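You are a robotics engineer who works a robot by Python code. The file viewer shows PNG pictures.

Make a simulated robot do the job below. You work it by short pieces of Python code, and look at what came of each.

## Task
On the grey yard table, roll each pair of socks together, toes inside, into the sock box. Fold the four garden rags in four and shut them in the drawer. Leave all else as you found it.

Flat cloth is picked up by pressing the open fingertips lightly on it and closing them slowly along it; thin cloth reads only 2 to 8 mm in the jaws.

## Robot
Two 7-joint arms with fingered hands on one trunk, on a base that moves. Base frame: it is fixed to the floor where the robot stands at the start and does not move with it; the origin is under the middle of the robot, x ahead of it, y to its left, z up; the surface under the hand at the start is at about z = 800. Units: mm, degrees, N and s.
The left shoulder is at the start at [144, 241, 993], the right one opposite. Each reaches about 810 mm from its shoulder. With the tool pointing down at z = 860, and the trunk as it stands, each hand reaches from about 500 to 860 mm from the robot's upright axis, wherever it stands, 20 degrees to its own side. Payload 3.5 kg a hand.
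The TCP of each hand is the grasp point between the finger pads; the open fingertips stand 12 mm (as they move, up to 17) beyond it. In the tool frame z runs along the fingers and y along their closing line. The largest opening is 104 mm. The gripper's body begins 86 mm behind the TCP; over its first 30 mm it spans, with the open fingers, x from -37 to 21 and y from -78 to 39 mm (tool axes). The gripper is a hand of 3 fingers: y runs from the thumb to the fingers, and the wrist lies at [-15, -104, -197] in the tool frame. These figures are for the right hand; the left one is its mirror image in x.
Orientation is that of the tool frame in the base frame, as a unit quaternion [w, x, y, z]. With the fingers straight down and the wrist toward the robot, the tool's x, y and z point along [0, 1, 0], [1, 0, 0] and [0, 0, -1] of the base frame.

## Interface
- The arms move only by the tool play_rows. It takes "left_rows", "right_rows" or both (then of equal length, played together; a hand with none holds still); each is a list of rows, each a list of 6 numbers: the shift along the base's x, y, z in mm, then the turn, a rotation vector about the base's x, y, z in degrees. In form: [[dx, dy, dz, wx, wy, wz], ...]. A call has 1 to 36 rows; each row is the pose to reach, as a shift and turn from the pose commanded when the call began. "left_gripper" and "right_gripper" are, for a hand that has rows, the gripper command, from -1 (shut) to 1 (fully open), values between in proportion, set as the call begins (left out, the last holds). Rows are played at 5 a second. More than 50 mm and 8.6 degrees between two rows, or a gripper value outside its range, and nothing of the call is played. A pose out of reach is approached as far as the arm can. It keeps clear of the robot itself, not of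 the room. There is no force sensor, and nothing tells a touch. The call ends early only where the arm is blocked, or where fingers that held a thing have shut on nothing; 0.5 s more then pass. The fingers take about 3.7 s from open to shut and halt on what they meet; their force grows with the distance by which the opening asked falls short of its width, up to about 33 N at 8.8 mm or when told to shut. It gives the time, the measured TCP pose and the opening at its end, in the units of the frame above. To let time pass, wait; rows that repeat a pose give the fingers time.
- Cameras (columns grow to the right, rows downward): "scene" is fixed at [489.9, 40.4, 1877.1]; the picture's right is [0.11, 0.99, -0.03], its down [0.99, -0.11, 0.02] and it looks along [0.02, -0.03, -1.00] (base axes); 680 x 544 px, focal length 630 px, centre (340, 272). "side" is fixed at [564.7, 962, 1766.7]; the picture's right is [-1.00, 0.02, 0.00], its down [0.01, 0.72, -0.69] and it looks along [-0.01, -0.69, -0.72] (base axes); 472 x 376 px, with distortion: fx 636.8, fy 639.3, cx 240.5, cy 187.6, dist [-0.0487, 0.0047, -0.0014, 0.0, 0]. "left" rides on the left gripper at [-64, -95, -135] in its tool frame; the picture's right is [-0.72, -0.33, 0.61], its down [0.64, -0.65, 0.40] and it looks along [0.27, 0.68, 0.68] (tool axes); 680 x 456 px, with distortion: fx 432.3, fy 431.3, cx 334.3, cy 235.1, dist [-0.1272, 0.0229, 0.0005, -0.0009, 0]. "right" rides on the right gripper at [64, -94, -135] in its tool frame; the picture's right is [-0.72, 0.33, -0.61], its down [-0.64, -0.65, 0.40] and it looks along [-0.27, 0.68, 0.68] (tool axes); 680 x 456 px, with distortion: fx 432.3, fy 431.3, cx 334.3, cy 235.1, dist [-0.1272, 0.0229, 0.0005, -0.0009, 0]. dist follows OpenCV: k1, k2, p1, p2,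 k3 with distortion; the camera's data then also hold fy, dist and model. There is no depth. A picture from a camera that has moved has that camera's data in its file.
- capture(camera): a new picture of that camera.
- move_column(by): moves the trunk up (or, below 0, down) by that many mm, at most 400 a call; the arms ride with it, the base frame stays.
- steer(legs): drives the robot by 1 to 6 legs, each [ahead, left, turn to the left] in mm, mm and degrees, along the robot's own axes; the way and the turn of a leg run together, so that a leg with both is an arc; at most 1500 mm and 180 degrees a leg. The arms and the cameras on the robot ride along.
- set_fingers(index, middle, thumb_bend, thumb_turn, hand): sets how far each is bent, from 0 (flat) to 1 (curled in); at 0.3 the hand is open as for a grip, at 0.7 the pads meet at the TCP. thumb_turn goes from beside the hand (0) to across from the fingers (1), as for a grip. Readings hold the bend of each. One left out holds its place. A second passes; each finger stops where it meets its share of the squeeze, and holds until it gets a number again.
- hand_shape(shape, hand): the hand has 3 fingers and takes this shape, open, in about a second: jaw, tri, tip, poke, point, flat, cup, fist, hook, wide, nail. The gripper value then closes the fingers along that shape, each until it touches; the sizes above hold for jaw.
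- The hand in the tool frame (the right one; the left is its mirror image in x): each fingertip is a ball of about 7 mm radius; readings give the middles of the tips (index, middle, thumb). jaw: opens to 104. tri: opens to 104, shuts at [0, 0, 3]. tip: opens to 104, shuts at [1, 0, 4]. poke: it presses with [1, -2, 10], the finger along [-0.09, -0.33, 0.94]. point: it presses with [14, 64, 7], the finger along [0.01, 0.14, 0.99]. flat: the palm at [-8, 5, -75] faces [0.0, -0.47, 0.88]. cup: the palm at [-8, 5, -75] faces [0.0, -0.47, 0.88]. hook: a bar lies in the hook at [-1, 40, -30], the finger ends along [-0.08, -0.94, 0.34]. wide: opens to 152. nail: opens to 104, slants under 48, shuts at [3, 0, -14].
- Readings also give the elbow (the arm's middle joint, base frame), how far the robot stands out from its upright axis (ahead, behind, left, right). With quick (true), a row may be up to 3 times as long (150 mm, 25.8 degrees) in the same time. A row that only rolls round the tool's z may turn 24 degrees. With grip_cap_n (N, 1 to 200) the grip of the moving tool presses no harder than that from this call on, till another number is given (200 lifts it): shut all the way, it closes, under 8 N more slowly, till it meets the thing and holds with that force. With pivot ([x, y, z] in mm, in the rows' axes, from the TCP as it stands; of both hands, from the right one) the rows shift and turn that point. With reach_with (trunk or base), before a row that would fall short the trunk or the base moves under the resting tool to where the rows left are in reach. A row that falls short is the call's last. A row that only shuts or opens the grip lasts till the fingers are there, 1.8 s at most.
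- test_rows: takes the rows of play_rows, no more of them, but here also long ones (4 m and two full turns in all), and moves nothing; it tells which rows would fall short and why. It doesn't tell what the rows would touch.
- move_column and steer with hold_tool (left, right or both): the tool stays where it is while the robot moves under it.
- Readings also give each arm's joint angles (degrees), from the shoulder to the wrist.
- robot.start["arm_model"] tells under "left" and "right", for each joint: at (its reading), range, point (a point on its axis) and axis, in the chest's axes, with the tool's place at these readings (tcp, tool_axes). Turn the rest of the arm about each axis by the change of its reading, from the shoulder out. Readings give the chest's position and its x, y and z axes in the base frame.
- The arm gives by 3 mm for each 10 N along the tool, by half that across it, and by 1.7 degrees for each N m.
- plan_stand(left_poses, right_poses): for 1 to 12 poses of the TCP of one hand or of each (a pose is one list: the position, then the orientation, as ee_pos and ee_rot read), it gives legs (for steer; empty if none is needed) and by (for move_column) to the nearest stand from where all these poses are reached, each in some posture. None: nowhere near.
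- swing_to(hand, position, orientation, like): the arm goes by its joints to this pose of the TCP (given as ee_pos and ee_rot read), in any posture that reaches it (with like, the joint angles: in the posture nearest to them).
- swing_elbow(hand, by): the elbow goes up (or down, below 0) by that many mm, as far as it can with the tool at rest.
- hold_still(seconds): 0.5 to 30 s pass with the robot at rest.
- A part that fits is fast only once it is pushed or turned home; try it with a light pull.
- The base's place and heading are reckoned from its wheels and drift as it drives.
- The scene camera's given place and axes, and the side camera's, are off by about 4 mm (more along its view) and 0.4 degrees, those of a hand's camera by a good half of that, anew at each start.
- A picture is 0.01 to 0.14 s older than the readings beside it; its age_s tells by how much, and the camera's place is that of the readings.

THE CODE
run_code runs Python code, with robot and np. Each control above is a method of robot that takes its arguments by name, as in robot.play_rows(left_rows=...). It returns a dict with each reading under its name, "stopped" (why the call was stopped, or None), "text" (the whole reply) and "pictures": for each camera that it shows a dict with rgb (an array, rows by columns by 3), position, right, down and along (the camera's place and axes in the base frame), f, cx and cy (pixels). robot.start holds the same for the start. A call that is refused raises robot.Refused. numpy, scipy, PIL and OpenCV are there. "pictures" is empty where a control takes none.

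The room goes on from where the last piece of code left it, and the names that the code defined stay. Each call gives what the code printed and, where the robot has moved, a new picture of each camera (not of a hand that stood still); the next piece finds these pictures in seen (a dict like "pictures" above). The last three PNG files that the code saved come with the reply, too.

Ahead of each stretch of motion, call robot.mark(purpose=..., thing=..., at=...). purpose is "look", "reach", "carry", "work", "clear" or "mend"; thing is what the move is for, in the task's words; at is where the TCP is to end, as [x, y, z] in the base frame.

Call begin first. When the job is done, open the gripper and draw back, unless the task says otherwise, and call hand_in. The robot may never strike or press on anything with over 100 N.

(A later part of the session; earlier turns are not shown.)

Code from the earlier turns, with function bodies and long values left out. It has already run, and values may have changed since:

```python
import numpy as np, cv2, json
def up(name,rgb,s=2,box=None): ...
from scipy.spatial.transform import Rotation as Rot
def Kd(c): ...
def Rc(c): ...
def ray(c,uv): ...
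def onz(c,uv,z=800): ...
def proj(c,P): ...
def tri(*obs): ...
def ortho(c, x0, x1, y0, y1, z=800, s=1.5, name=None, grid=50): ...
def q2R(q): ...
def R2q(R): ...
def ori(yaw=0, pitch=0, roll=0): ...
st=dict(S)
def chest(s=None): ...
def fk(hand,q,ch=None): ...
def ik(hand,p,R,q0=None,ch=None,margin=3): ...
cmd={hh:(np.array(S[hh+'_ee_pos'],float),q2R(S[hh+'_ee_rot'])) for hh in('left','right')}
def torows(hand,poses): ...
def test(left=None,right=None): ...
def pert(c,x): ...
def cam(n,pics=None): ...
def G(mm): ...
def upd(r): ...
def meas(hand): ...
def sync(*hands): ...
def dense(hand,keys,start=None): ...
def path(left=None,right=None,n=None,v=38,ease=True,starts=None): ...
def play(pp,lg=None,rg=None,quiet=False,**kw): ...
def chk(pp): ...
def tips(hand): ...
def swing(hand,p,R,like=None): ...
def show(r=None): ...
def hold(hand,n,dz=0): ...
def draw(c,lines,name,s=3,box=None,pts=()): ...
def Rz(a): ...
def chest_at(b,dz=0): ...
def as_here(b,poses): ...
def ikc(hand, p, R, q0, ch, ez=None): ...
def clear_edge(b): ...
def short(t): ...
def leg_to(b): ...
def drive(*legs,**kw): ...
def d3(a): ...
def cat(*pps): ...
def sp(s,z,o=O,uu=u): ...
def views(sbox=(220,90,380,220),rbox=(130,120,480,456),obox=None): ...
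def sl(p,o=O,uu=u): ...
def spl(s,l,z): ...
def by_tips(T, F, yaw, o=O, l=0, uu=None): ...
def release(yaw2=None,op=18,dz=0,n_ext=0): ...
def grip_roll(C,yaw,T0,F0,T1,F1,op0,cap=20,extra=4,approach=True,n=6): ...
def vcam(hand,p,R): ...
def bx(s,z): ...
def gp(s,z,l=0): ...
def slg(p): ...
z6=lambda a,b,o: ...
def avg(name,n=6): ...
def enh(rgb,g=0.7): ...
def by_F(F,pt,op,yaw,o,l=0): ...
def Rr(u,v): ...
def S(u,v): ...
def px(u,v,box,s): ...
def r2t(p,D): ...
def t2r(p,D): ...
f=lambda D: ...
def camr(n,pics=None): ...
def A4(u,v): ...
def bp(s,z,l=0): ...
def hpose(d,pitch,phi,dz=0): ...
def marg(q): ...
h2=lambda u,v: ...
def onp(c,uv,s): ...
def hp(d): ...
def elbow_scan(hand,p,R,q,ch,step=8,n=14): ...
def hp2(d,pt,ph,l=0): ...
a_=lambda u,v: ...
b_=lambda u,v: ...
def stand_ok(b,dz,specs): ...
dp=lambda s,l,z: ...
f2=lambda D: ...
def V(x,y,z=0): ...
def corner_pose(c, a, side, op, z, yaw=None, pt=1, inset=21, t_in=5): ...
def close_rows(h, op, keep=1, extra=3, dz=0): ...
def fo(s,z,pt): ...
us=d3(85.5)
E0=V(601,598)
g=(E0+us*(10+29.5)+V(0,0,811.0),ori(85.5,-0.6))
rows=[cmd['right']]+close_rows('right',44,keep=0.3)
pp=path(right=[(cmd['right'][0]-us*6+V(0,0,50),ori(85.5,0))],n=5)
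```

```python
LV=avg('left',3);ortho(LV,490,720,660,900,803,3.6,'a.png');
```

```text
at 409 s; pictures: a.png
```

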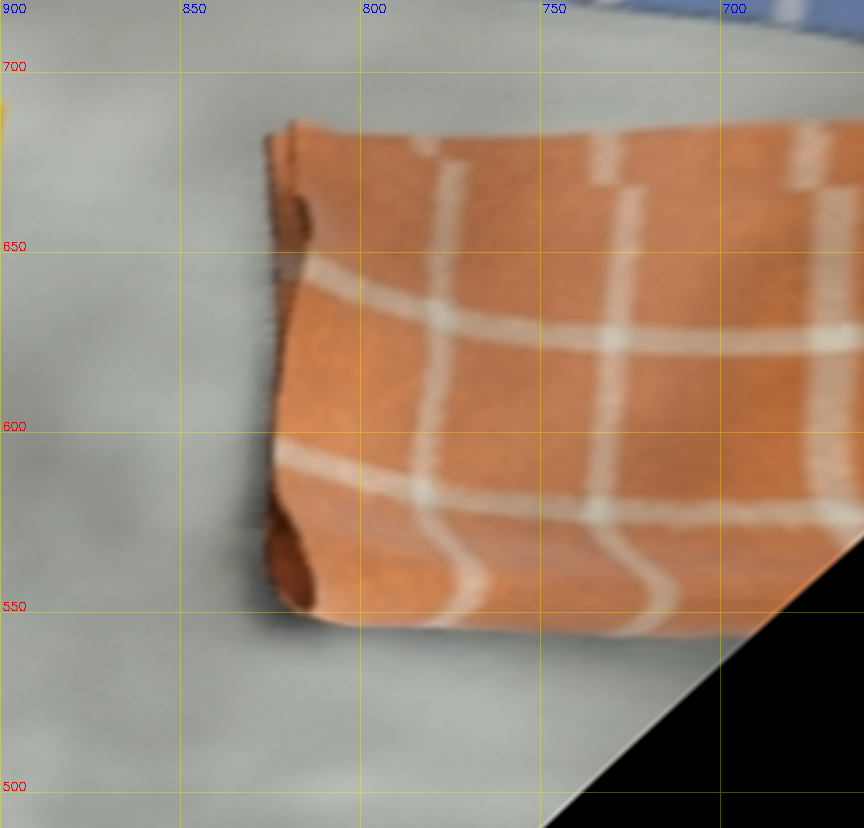

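```python
robot.mark(purpose='work',thing='orange rag (second fold)',at=[616,768,832])
pp=path(right=[(V(607,662,884),ori(87,-10)),(V(611,702,890),ori(88,-22)),(V(614,745,868),ori(89,-34)),(V(616,770,836),ori(89,-42))],v=26)
if chk(pp): play(pp)
up('a.png',enh(avg('right',2)['rgb']),2.5,(60,120,500,456));up('b.png',enh(avg('left',3)['rgb']),4,(340,0,560,200))
```

```text
right hand would fall short: row 9, 10, 11 (row 9: joint 2 at its end (1 is at the shoulder); short by 4.0 mm and 1.0 degrees; the last pose is in reach with the trunk moved by -200.0 mm; with reach_with the robot looks for a place from which the rows are in reach)
right fingertips at the last pose, as now bent (base frame): [[610.0, 769.0, 834.0], [623.0, 768.0, 834.0], [617.0, 757.0, 844.0]]
at 409 s; pictures: scene, side, a.png, b.png
```

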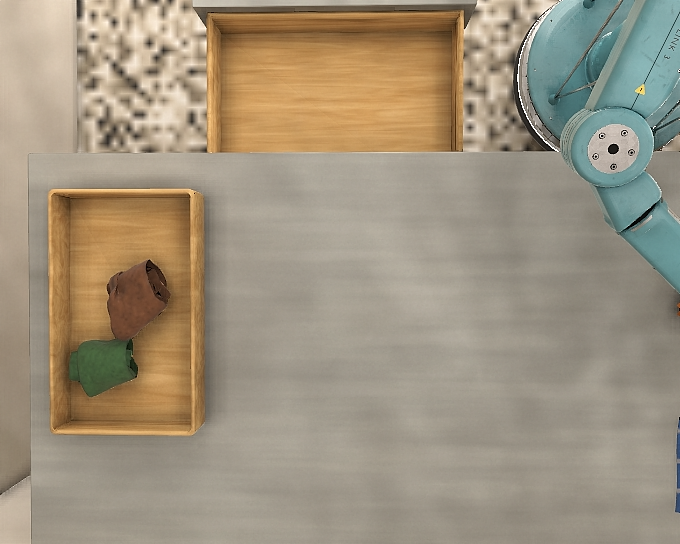

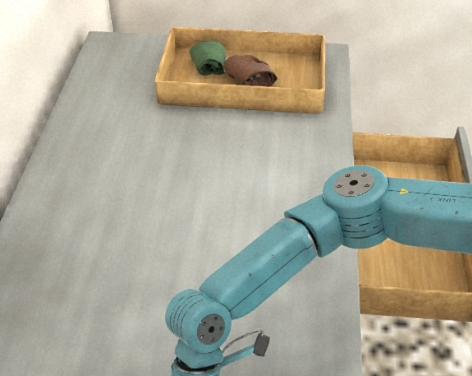

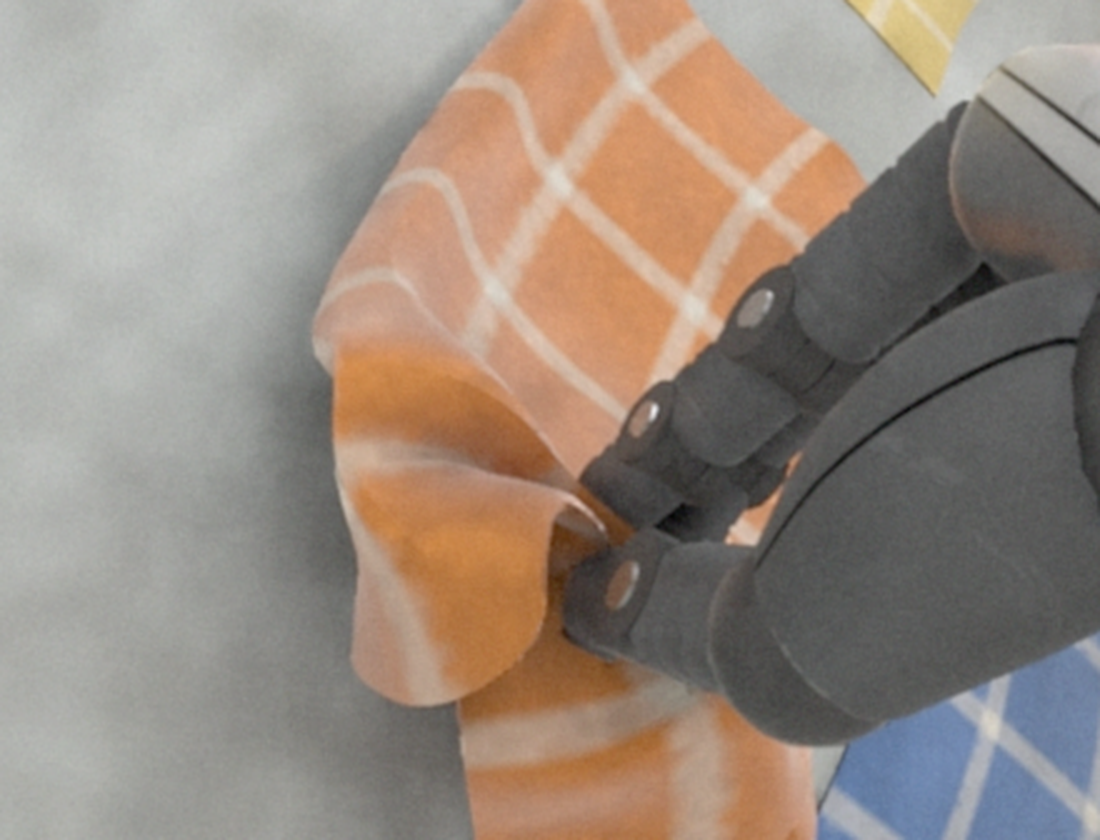

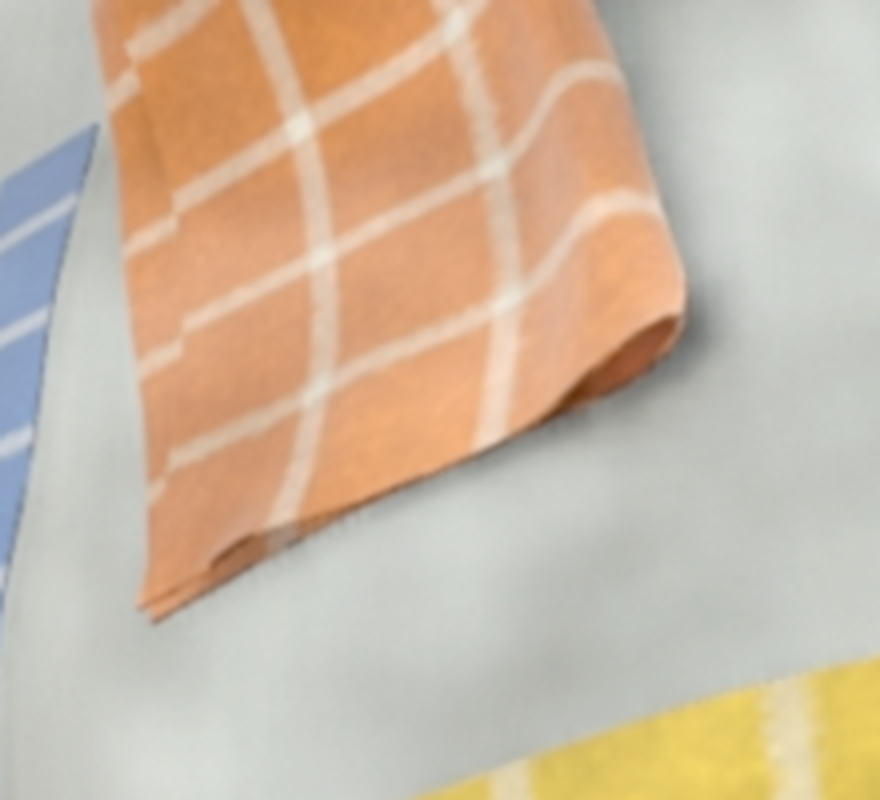

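```python
def arc2(ptE,ro,yE=770):
    pp=path(right=[(V(607,662,884),ori(87,ptE*.25,ro*.3)),(V(611,702,890),ori(88,ptE*.55,ro*.6)),(V(614,745,868),ori(88,ptE*.8,ro*.9)),(V(616,yE,836),ori(88,ptE,ro))],v=26)
    rel=[(V(616,yE+a,836+b),ori(88,ptE+c,ro)) for a,b,c in[(2,-2,0),(6,-4,2),(13,-6,5),(22,-8,9),(33,-9,13),(45,-9,17),(58,-7,21),(70,0,24),(76,20,26),(70,50,28)]]
    return pp,{'right':rel}
for ptE,ro in[(-42,-10),(-42,-18),(-35,-10),(-35,-18),(-30,-8)]:
    pp,rel=arc2(ptE,ro);t=test(right=cat(pp,rel)['right']);print(ptE,ro,'OK' if 'fall short' not in t else t[28:140])
```

```text
-42 -10  row 12, 13 (row 12: joint 2 at its end (1 is at the shoulder); short by 5.0 mm and 1.0 degrees; another posture
-42 -18 OK
-35 -10 OK
-35 -18 OK
-30 -8 OK
at 409 s; pictures: scene, side
```

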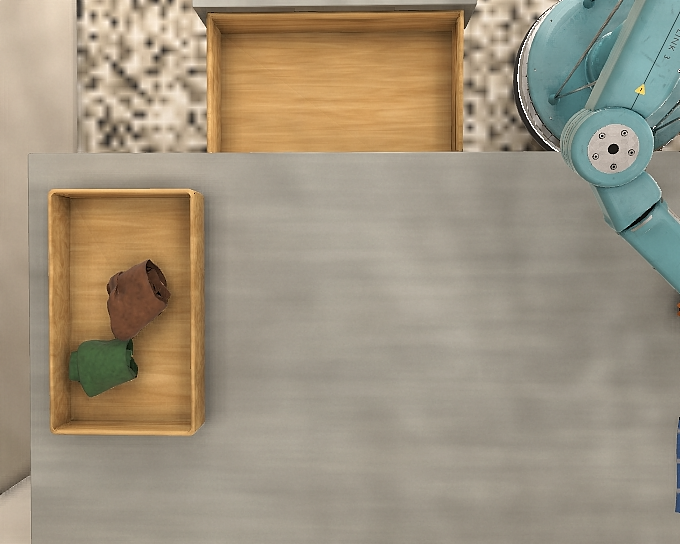

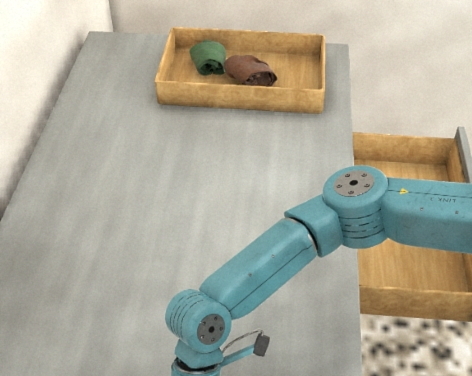

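```python
pp,rel=arc2(-36,-10)
if chk(pp): play(pp)
up('a.png',enh(avg('right',2)['rgb']),2.5,(60,120,500,456));up('b.png',enh(avg('left',3)['rgb']),4,(340,0,560,200))
```

```text
t=411.8 stop=None base=[80.3, 749.2, -3.3] chest=[129.6, 745.9, 1193.2]
 left p=[ 620.2 1045.8  925.7] err=[0.2 0.8 0.7] aerr=0.2 open=20.2 q=[56, 60, -43, 87, 99, -69, -50] elb=[317.0, 1228.0, 1094.0]
 right p=[615.3 770.9 835.6] err=[-0.7  0.9 -0.4] aerr=0.8 open=0.0 q=[83, -17, -95, 39, 73, -73, -32] elb=[411.0, 603.0, 1115.0]
at 413 s; pictures: scene, right, side, a.png, b.png
```

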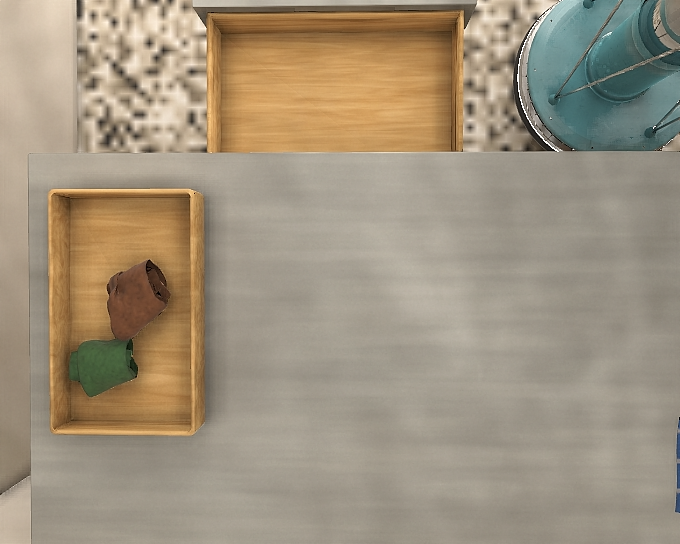

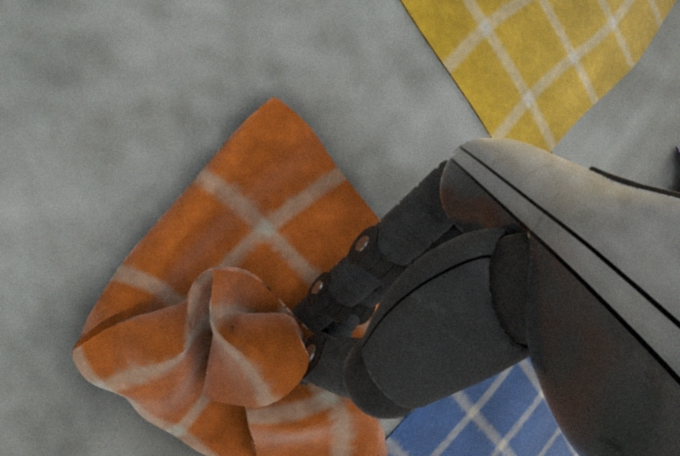

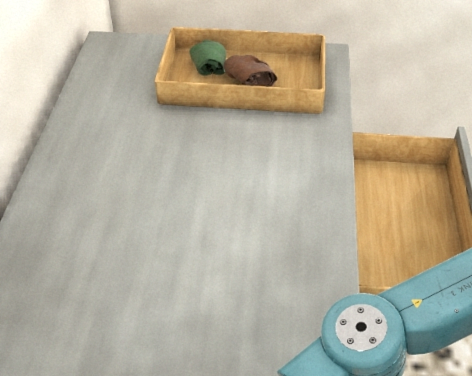

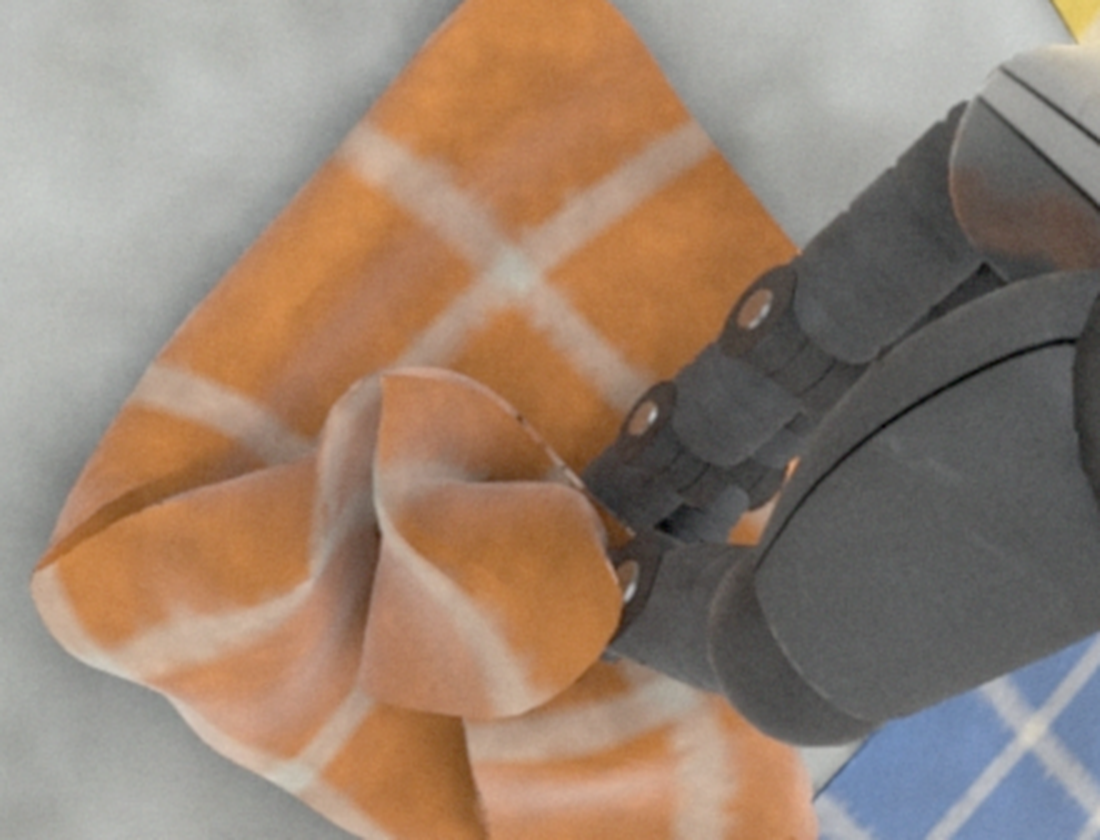

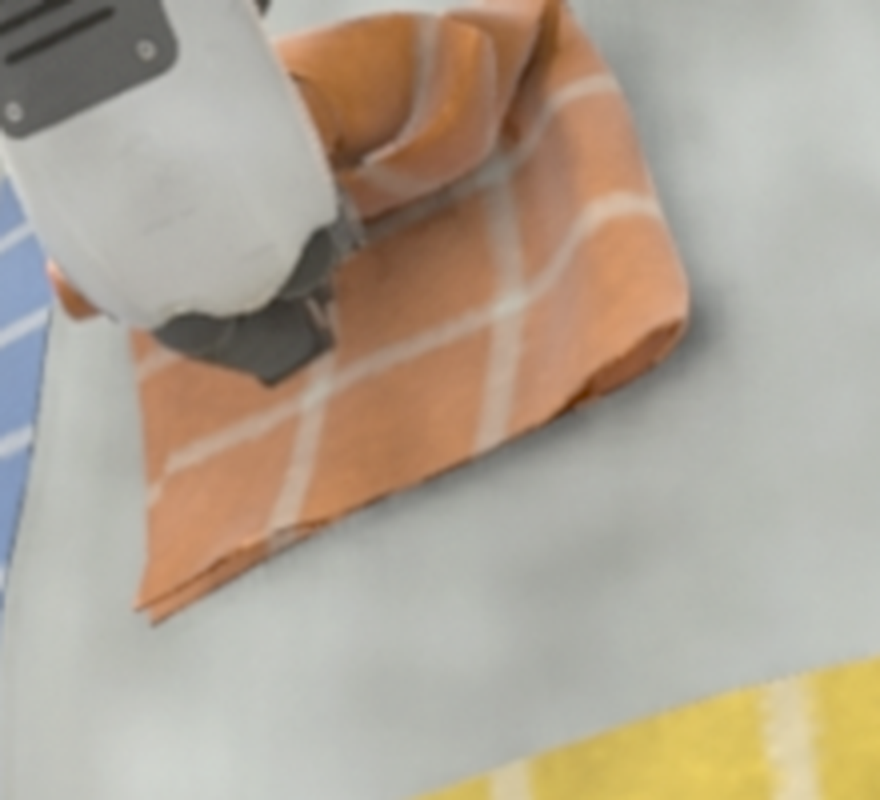

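```python
if chk(rel): play(rel,rg=26)
up('a.png',enh(avg('right',2)['rgb']),2);up('b.png',enh(avg('left',3)['rgb']),4,(340,0,560,200))
```

```text
t=415.5 stop=None base=[80.3, 749.2, -3.3] chest=[129.5, 745.9, 1193.4]
 left p=[ 620.1 1045.6  925.5] err=[0.1 0.6 0.5] aerr=0.1 open=20.2 q=[56, 60, -43, 87, 100, -69, -50] elb=[317.0, 1228.0, 1094.0]
 right p=[616.  840.6 885.8] err=[ 0.   0.6 -0.2] aerr=0.8 open=25.2 q=[82, -6, -84, 58, 79, -59, -33] elb=[424.0, 545.0, 1114.0]
at 415 s; pictures: scene, right, side, a.png, b.png
```

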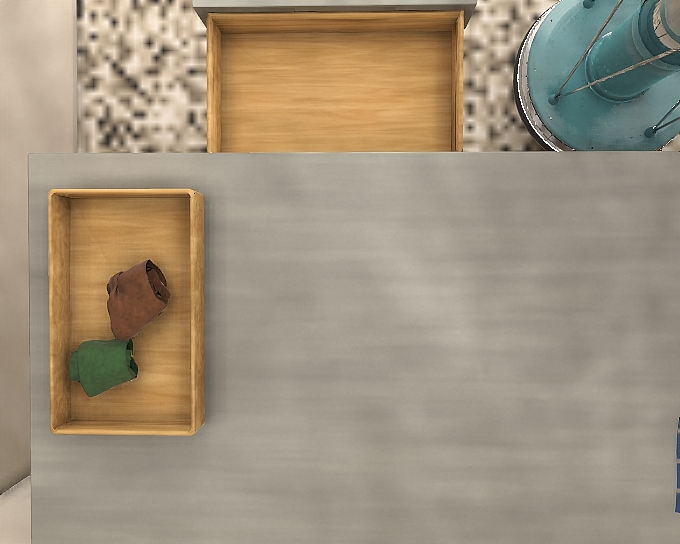

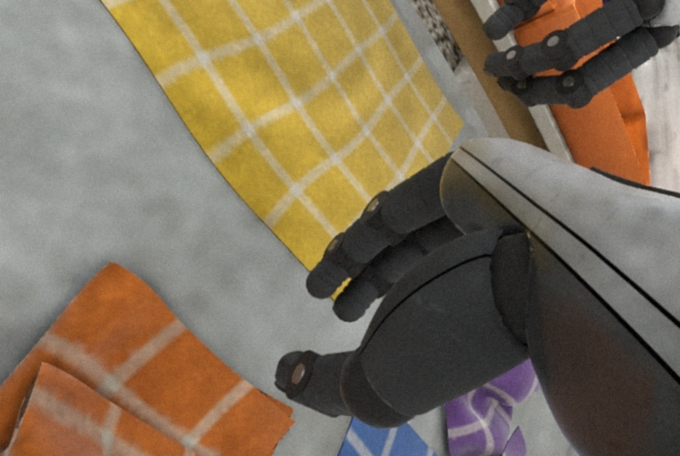

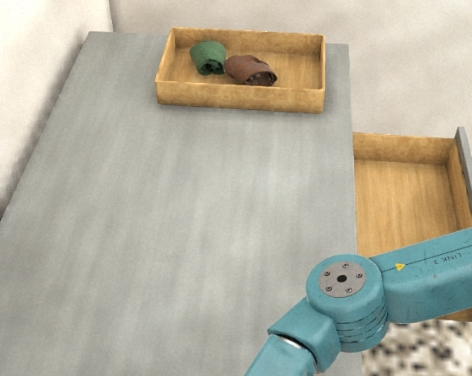

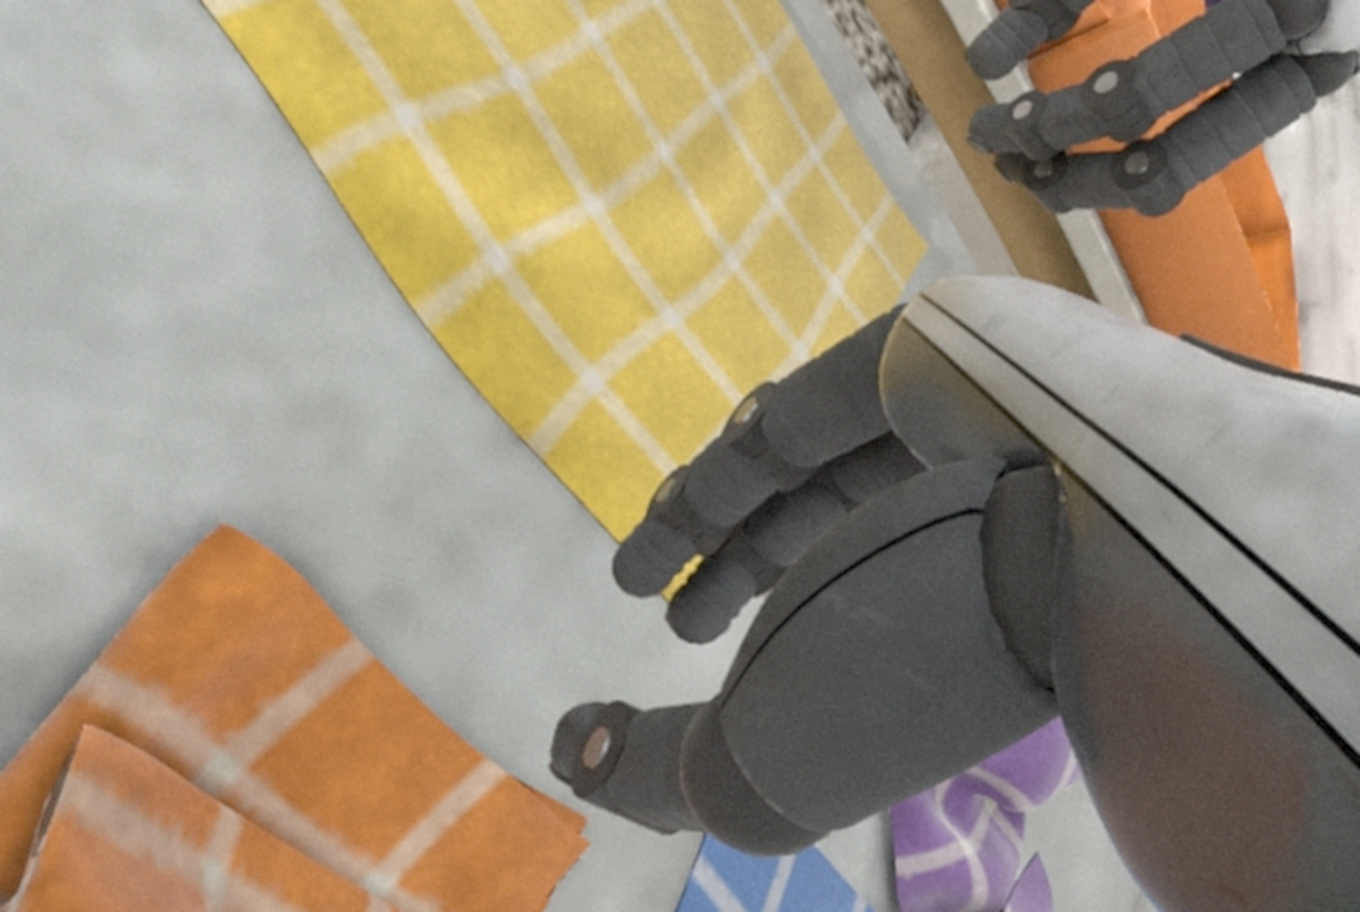

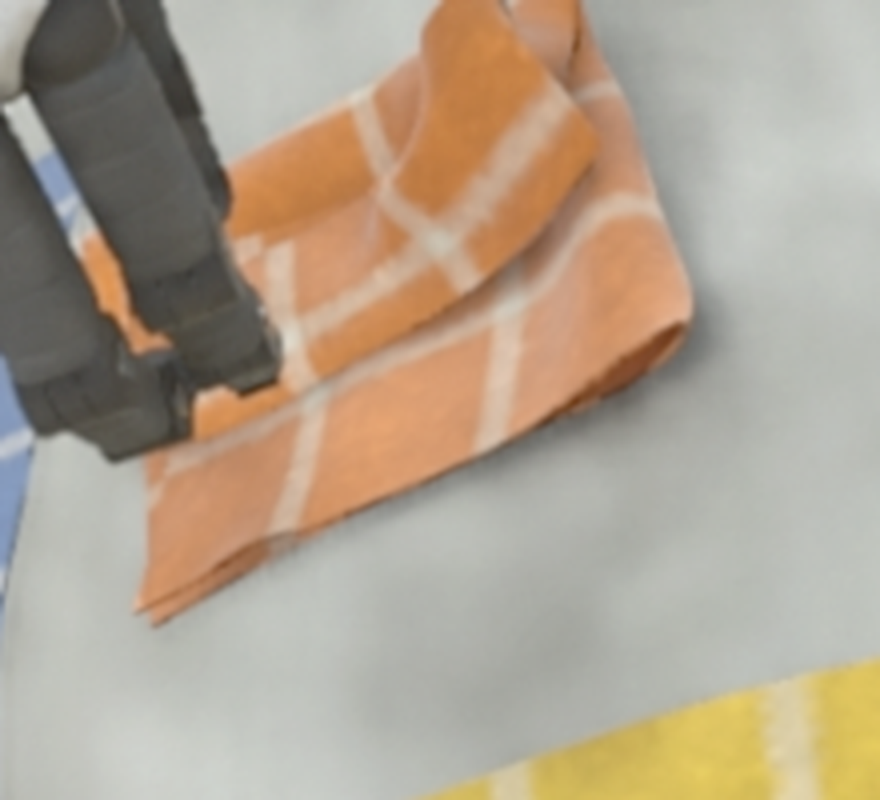

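```python
robot.mark(purpose='mend',thing='orange rag (second fold)',at=[620,690,895])
pp=path(right=[(V(625,770,905),ori(88,-12,-5)),(V(635,700,900),ori(88,-14,0))])
if chk(pp): play(pp)
RV=avg('right',3);LV=avg('left',3)
up('a.png',enh(RV['rgb']),2.5,(0,60,480,456));up('b.png',enh(LV['rgb']),4,(340,0,560,200))
ortho(RV,490,720,640,880,812,3.6,'c.png');
```

```text
t=417.1 stop=None base=[80.3, 749.2, -3.3] chest=[129.4, 745.9, 1193.6]
 left p=[ 620.1 1045.7  925.6] err=[0.1 0.7 0.6] aerr=0.2 open=20.2 q=[56, 60, -43, 87, 99, -69, -50] elb=[317.0, 1228.0, 1095.0]
 right p=[634.2 700.7 899.6] err=[-0.8  0.7 -0.4] aerr=0.7 open=25.2 q=[85, 7, -80, 56, 91, -74, -46] elb=[429.0, 475.0, 1127.0]
at 417 s; pictures: scene, right, side, a.png, b.png, c.png
```

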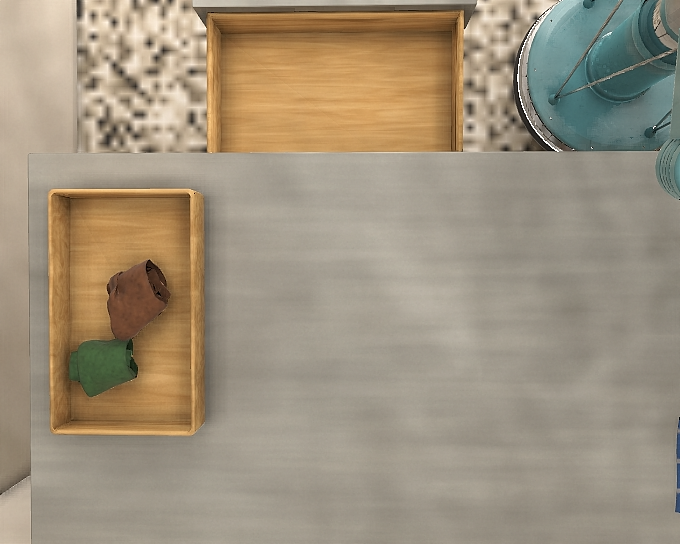

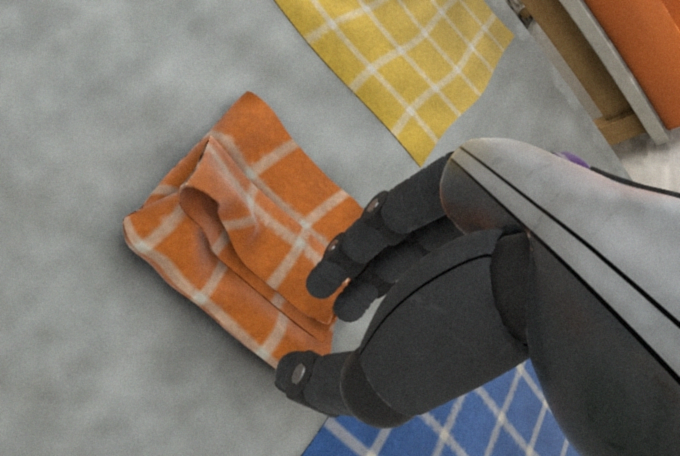

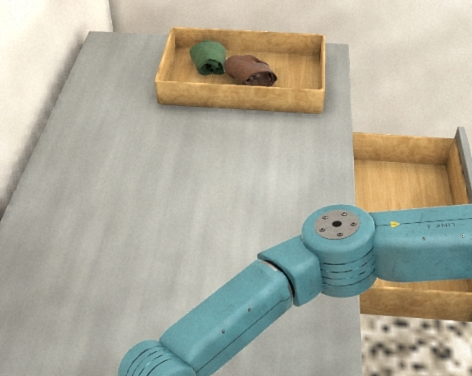

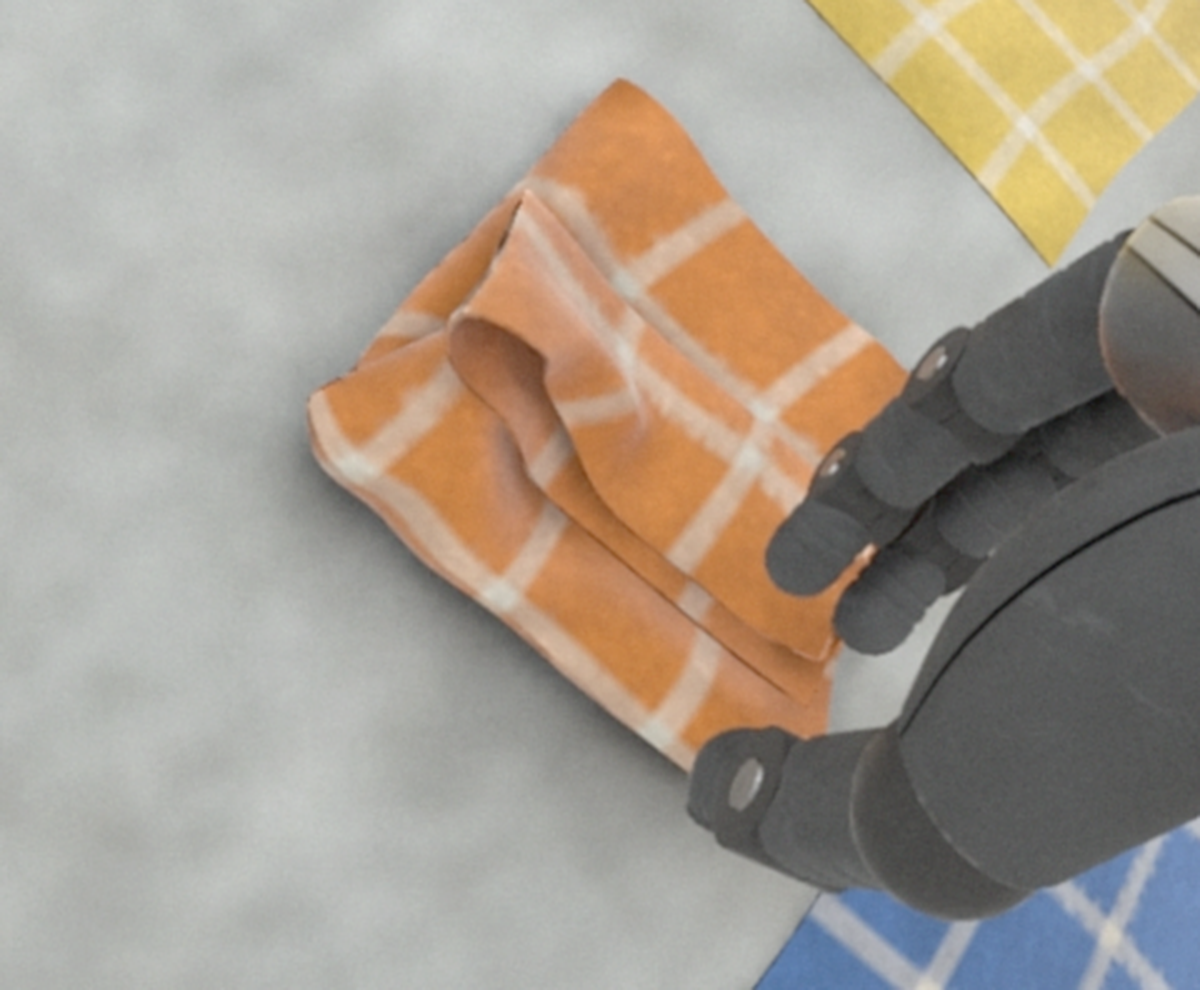

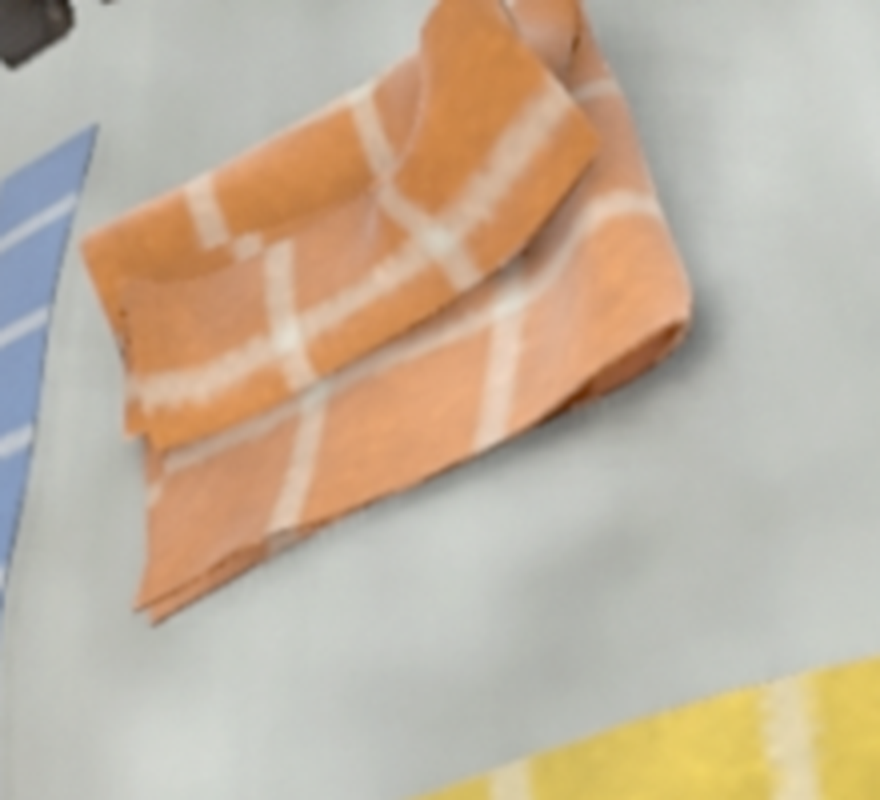

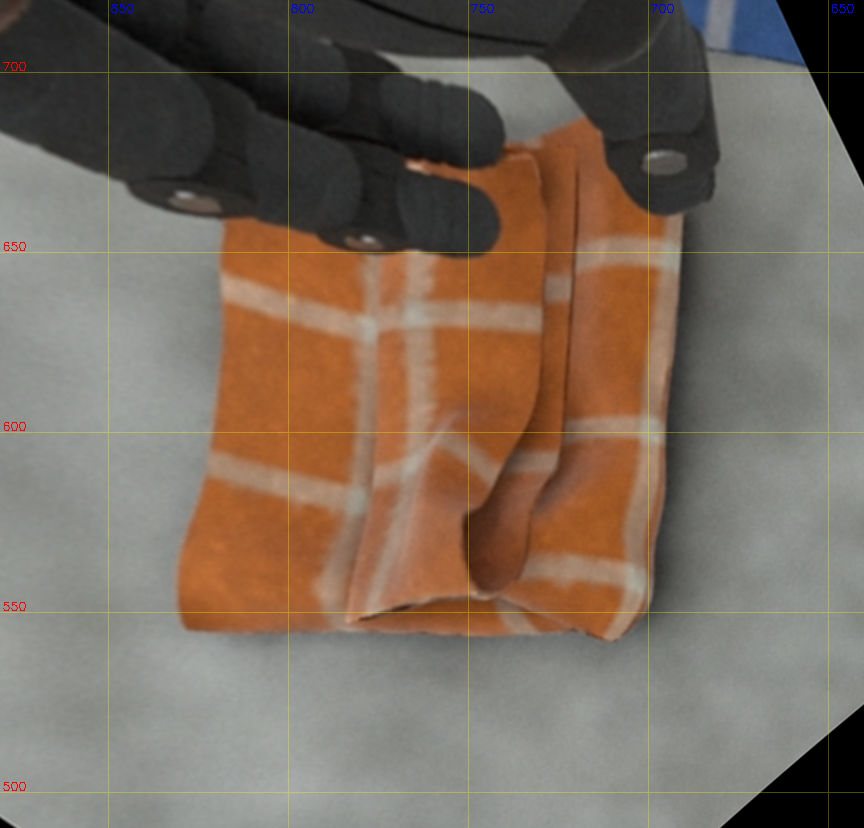

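```python
r_=lambda u,v:px(u,v,(0,60),2.5);l_=lambda u,v:px(u,v,(340,0),4)
for nm,a,b in[('hem fold corner',(527,192),(597,150)),('hem stripe cross near',(628,352),(437,240)),('hem stripe cross far',(750,458),(288,342)),('hem top edge at near stripe',(556,412),(380,190)),('hem top edge far stripe',(680,568),(277,245)),('hem low edge far stripe',(690,612),(246,240)),('spine2 near',(505,600),(360,90)),('spine2 far',(662,745),(198,178)),('base cross',(765,412),(315,400))]:
    print(nm,tri((RV,r_(*a)),(LV,l_(*b))))
for z in(825,835,845): print(z,[onz(RV,r_(*p),z).round() for p in[(450,335),(535,480),(545,360)]])
```

```text
hem fold corner (array([550.2, 777.2, 822.7]), [1.5, 1.5])
hem stripe cross near (array([591.8, 765.3, 814.4]), [0.6, 0.6])
hem stripe cross far (array([633.9, 765.7, 810.3]), [0.8, 0.8])
hem top edge at near stripe (array([593.8, 741.2, 817.9]), [8.0, 8.0])
hem top edge far stripe (array([632.8, 729.6, 812.4]), [0.4, 0.4])
hem low edge far stripe (array([640.5, 721.8, 813.6]), [0.5, 0.5])
spine2 near (array([601.2, 697.4, 819. ]), [0.0, 0.0])
spine2 far (array([649.8, 691. , 818.8]), [0.6, 0.6])
base cross (array([632.2, 782.5, 803.9]), [0.7, 0.7])
825 [array([557., 736., 825.]), array([591., 721., 825.]), array([576., 745., 825.])]
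835 [array([557., 732., 835.]), array([589., 718., 835.]), array([576., 741., 835.])]
845 [array([558., 728., 845.]), array([588., 715., 845.]), array([575., 736., 845.])]
at 417 s; pictures: none, as the robot has not moved
```

```python
robot.mark(purpose='mend',thing='orange rag (second fold)',at=[570,822,836])
oo=V(571,740)
T0,F0,T1,F1=np.array([-26,825.]),np.array([24,826.]),np.array([2,827.]),np.array([17,827.])
pp=path(right=[by_tips(T0+[-2,30],F0+[-2,30],88,o=oo),by_tips(T0,F0,88,o=oo)],n=7)
cl=[by_tips(T0+(T1-T0)*k/6,F0+(F1-F0)*k/6,88,o=oo) for k in range(1,7)];cl+=[cl[-1]]*2
if chk(cat(pp,{'right':cl})):
    play(pp,rg=35,quiet=True);print(tips('right').round(),(meas('right')[0]-cmd['right'][0]).round(1))
    up('c.png',enh(avg('right',1)['rgb']),2,(100,160,500,456))
    play({'right':cl},rg=0);print(np.array(st['right_fingertips']).round(1).tolist())
up('a.png',enh(avg('right',2)['rgb']),2.5,(100,160,500,456));up('b.png',enh(avg('left',3)['rgb']),4,(340,0,560,200))
```

```text
[[565. 764. 825.]
 [583. 763. 825.]
 [571. 713. 825.]] [-0.2  0.7 -0.2]
t=420.9 stop=None base=[80.4, 749.2, -3.3] chest=[129.6, 745.9, 1193.0]
 left p=[ 620.1 1045.7  925.6] err=[0.1 0.7 0.6] aerr=0.2 open=20.2 q=[56, 60, -43, 87, 100, -69, -50] elb=[317.0, 1228.0, 1094.0]
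 right p=[571.4 750.4 830.5] err=[0.1 0.9 0. ] aerr=0.7 open=0.0 q=[72, 15, -80, 74, 88, -56, -42] elb=[401.0, 438.0, 1062.0]
[[7.3, 4.5, 4.8], [-10.3, -0.8, 3.0], [-1.1, -7.2, 2.7]]
at 421 s; pictures: scene, right, side, c.png, a.png, b.png
```

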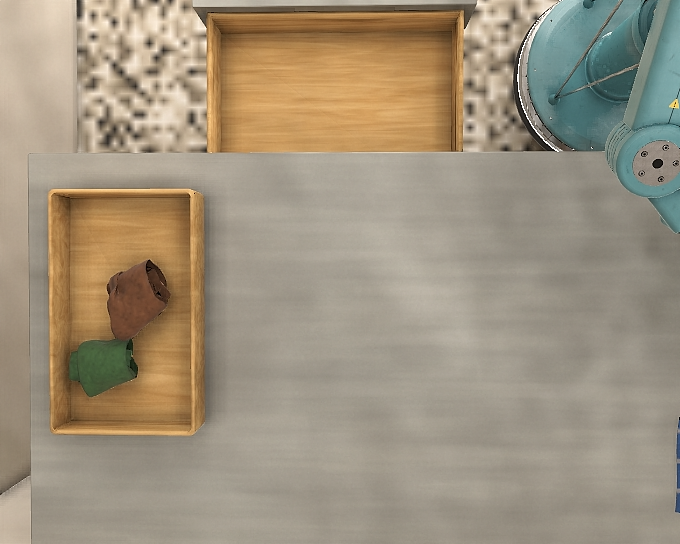

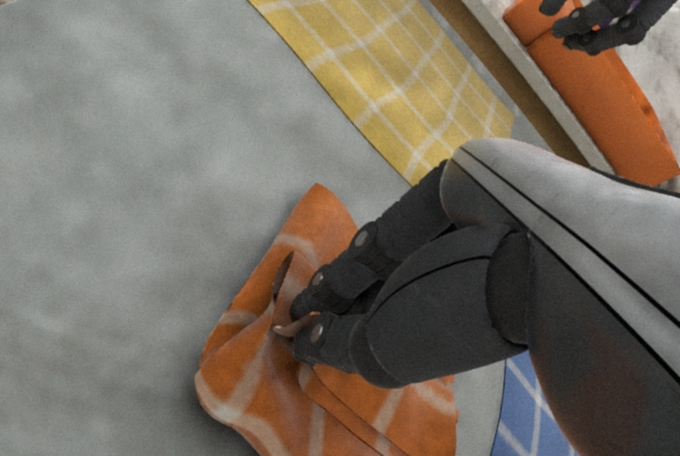

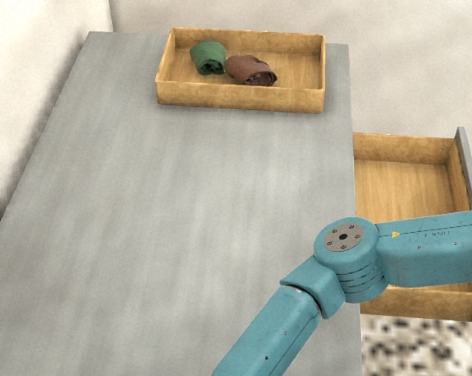

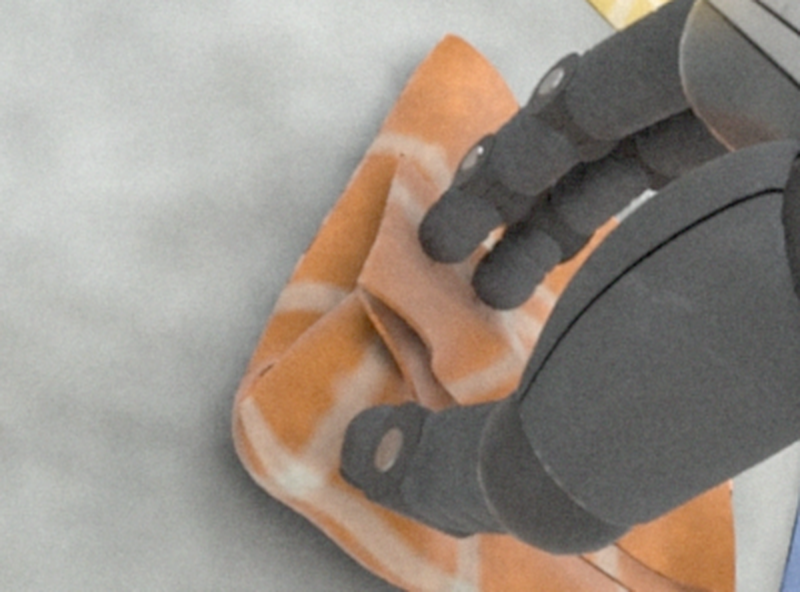

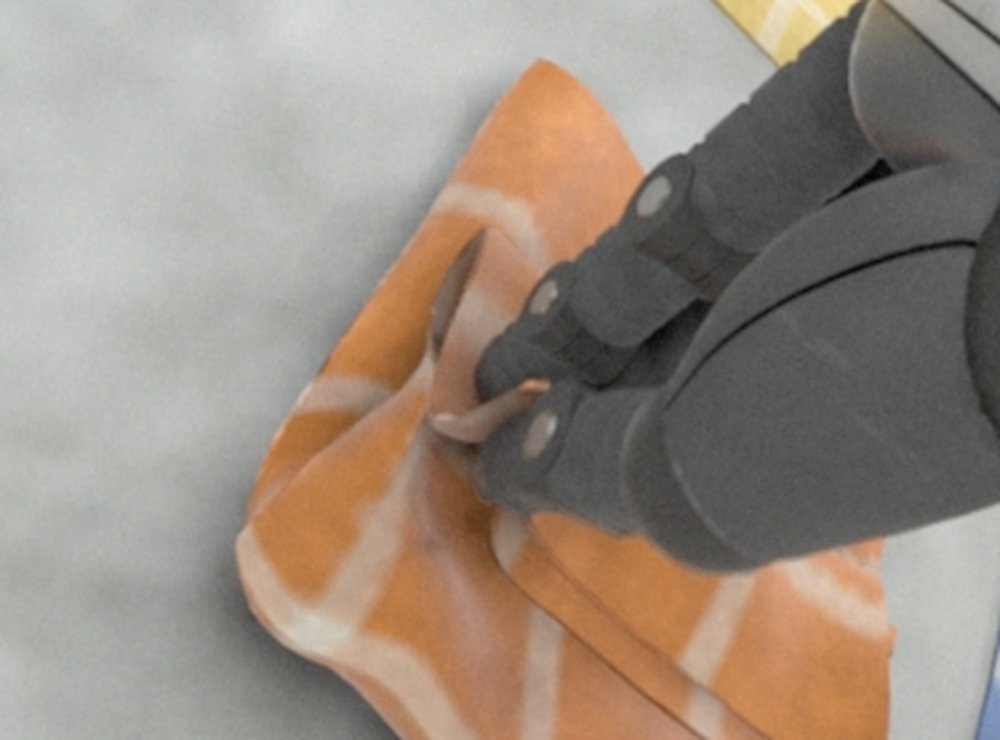

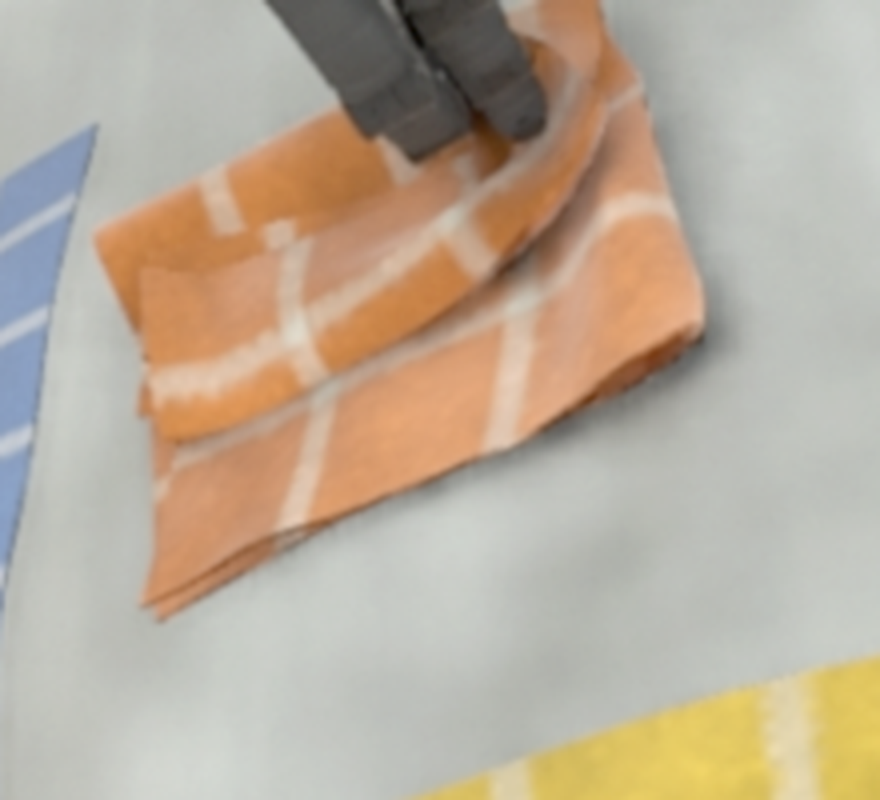

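```python
pp=path(right=[(V(571,768,858),ori(88,-6)),(V(569,802,856),ori(88,-17,-4)),(V(568,822,840),ori(88,-26,-6))],v=22)
if chk(pp): play(pp)
up('a.png',enh(avg('right',2)['rgb']),2.5,(100,160,500,456));up('b.png',enh(avg('left',3)['rgb']),4,(340,0,560,200))
```

```text
t=423.5 stop=None base=[80.4, 749.2, -3.3] chest=[129.5, 745.9, 1193.4]
 left p=[ 620.2 1045.7  925.6] err=[0.2 0.7 0.6] aerr=0.2 open=20.2 q=[56, 60, -43, 87, 99, -69, -50] elb=[317.0, 1228.0, 1094.0]
 right p=[568.1 822.3 839.7] err=[ 0.1  0.3 -0.3] aerr=0.9 open=0.0 q=[82, -13, -93, 54, 75, -70, -23] elb=[416.0, 583.0, 1111.0]
at 424 s; pictures: scene, right, side, a.png, b.png
```

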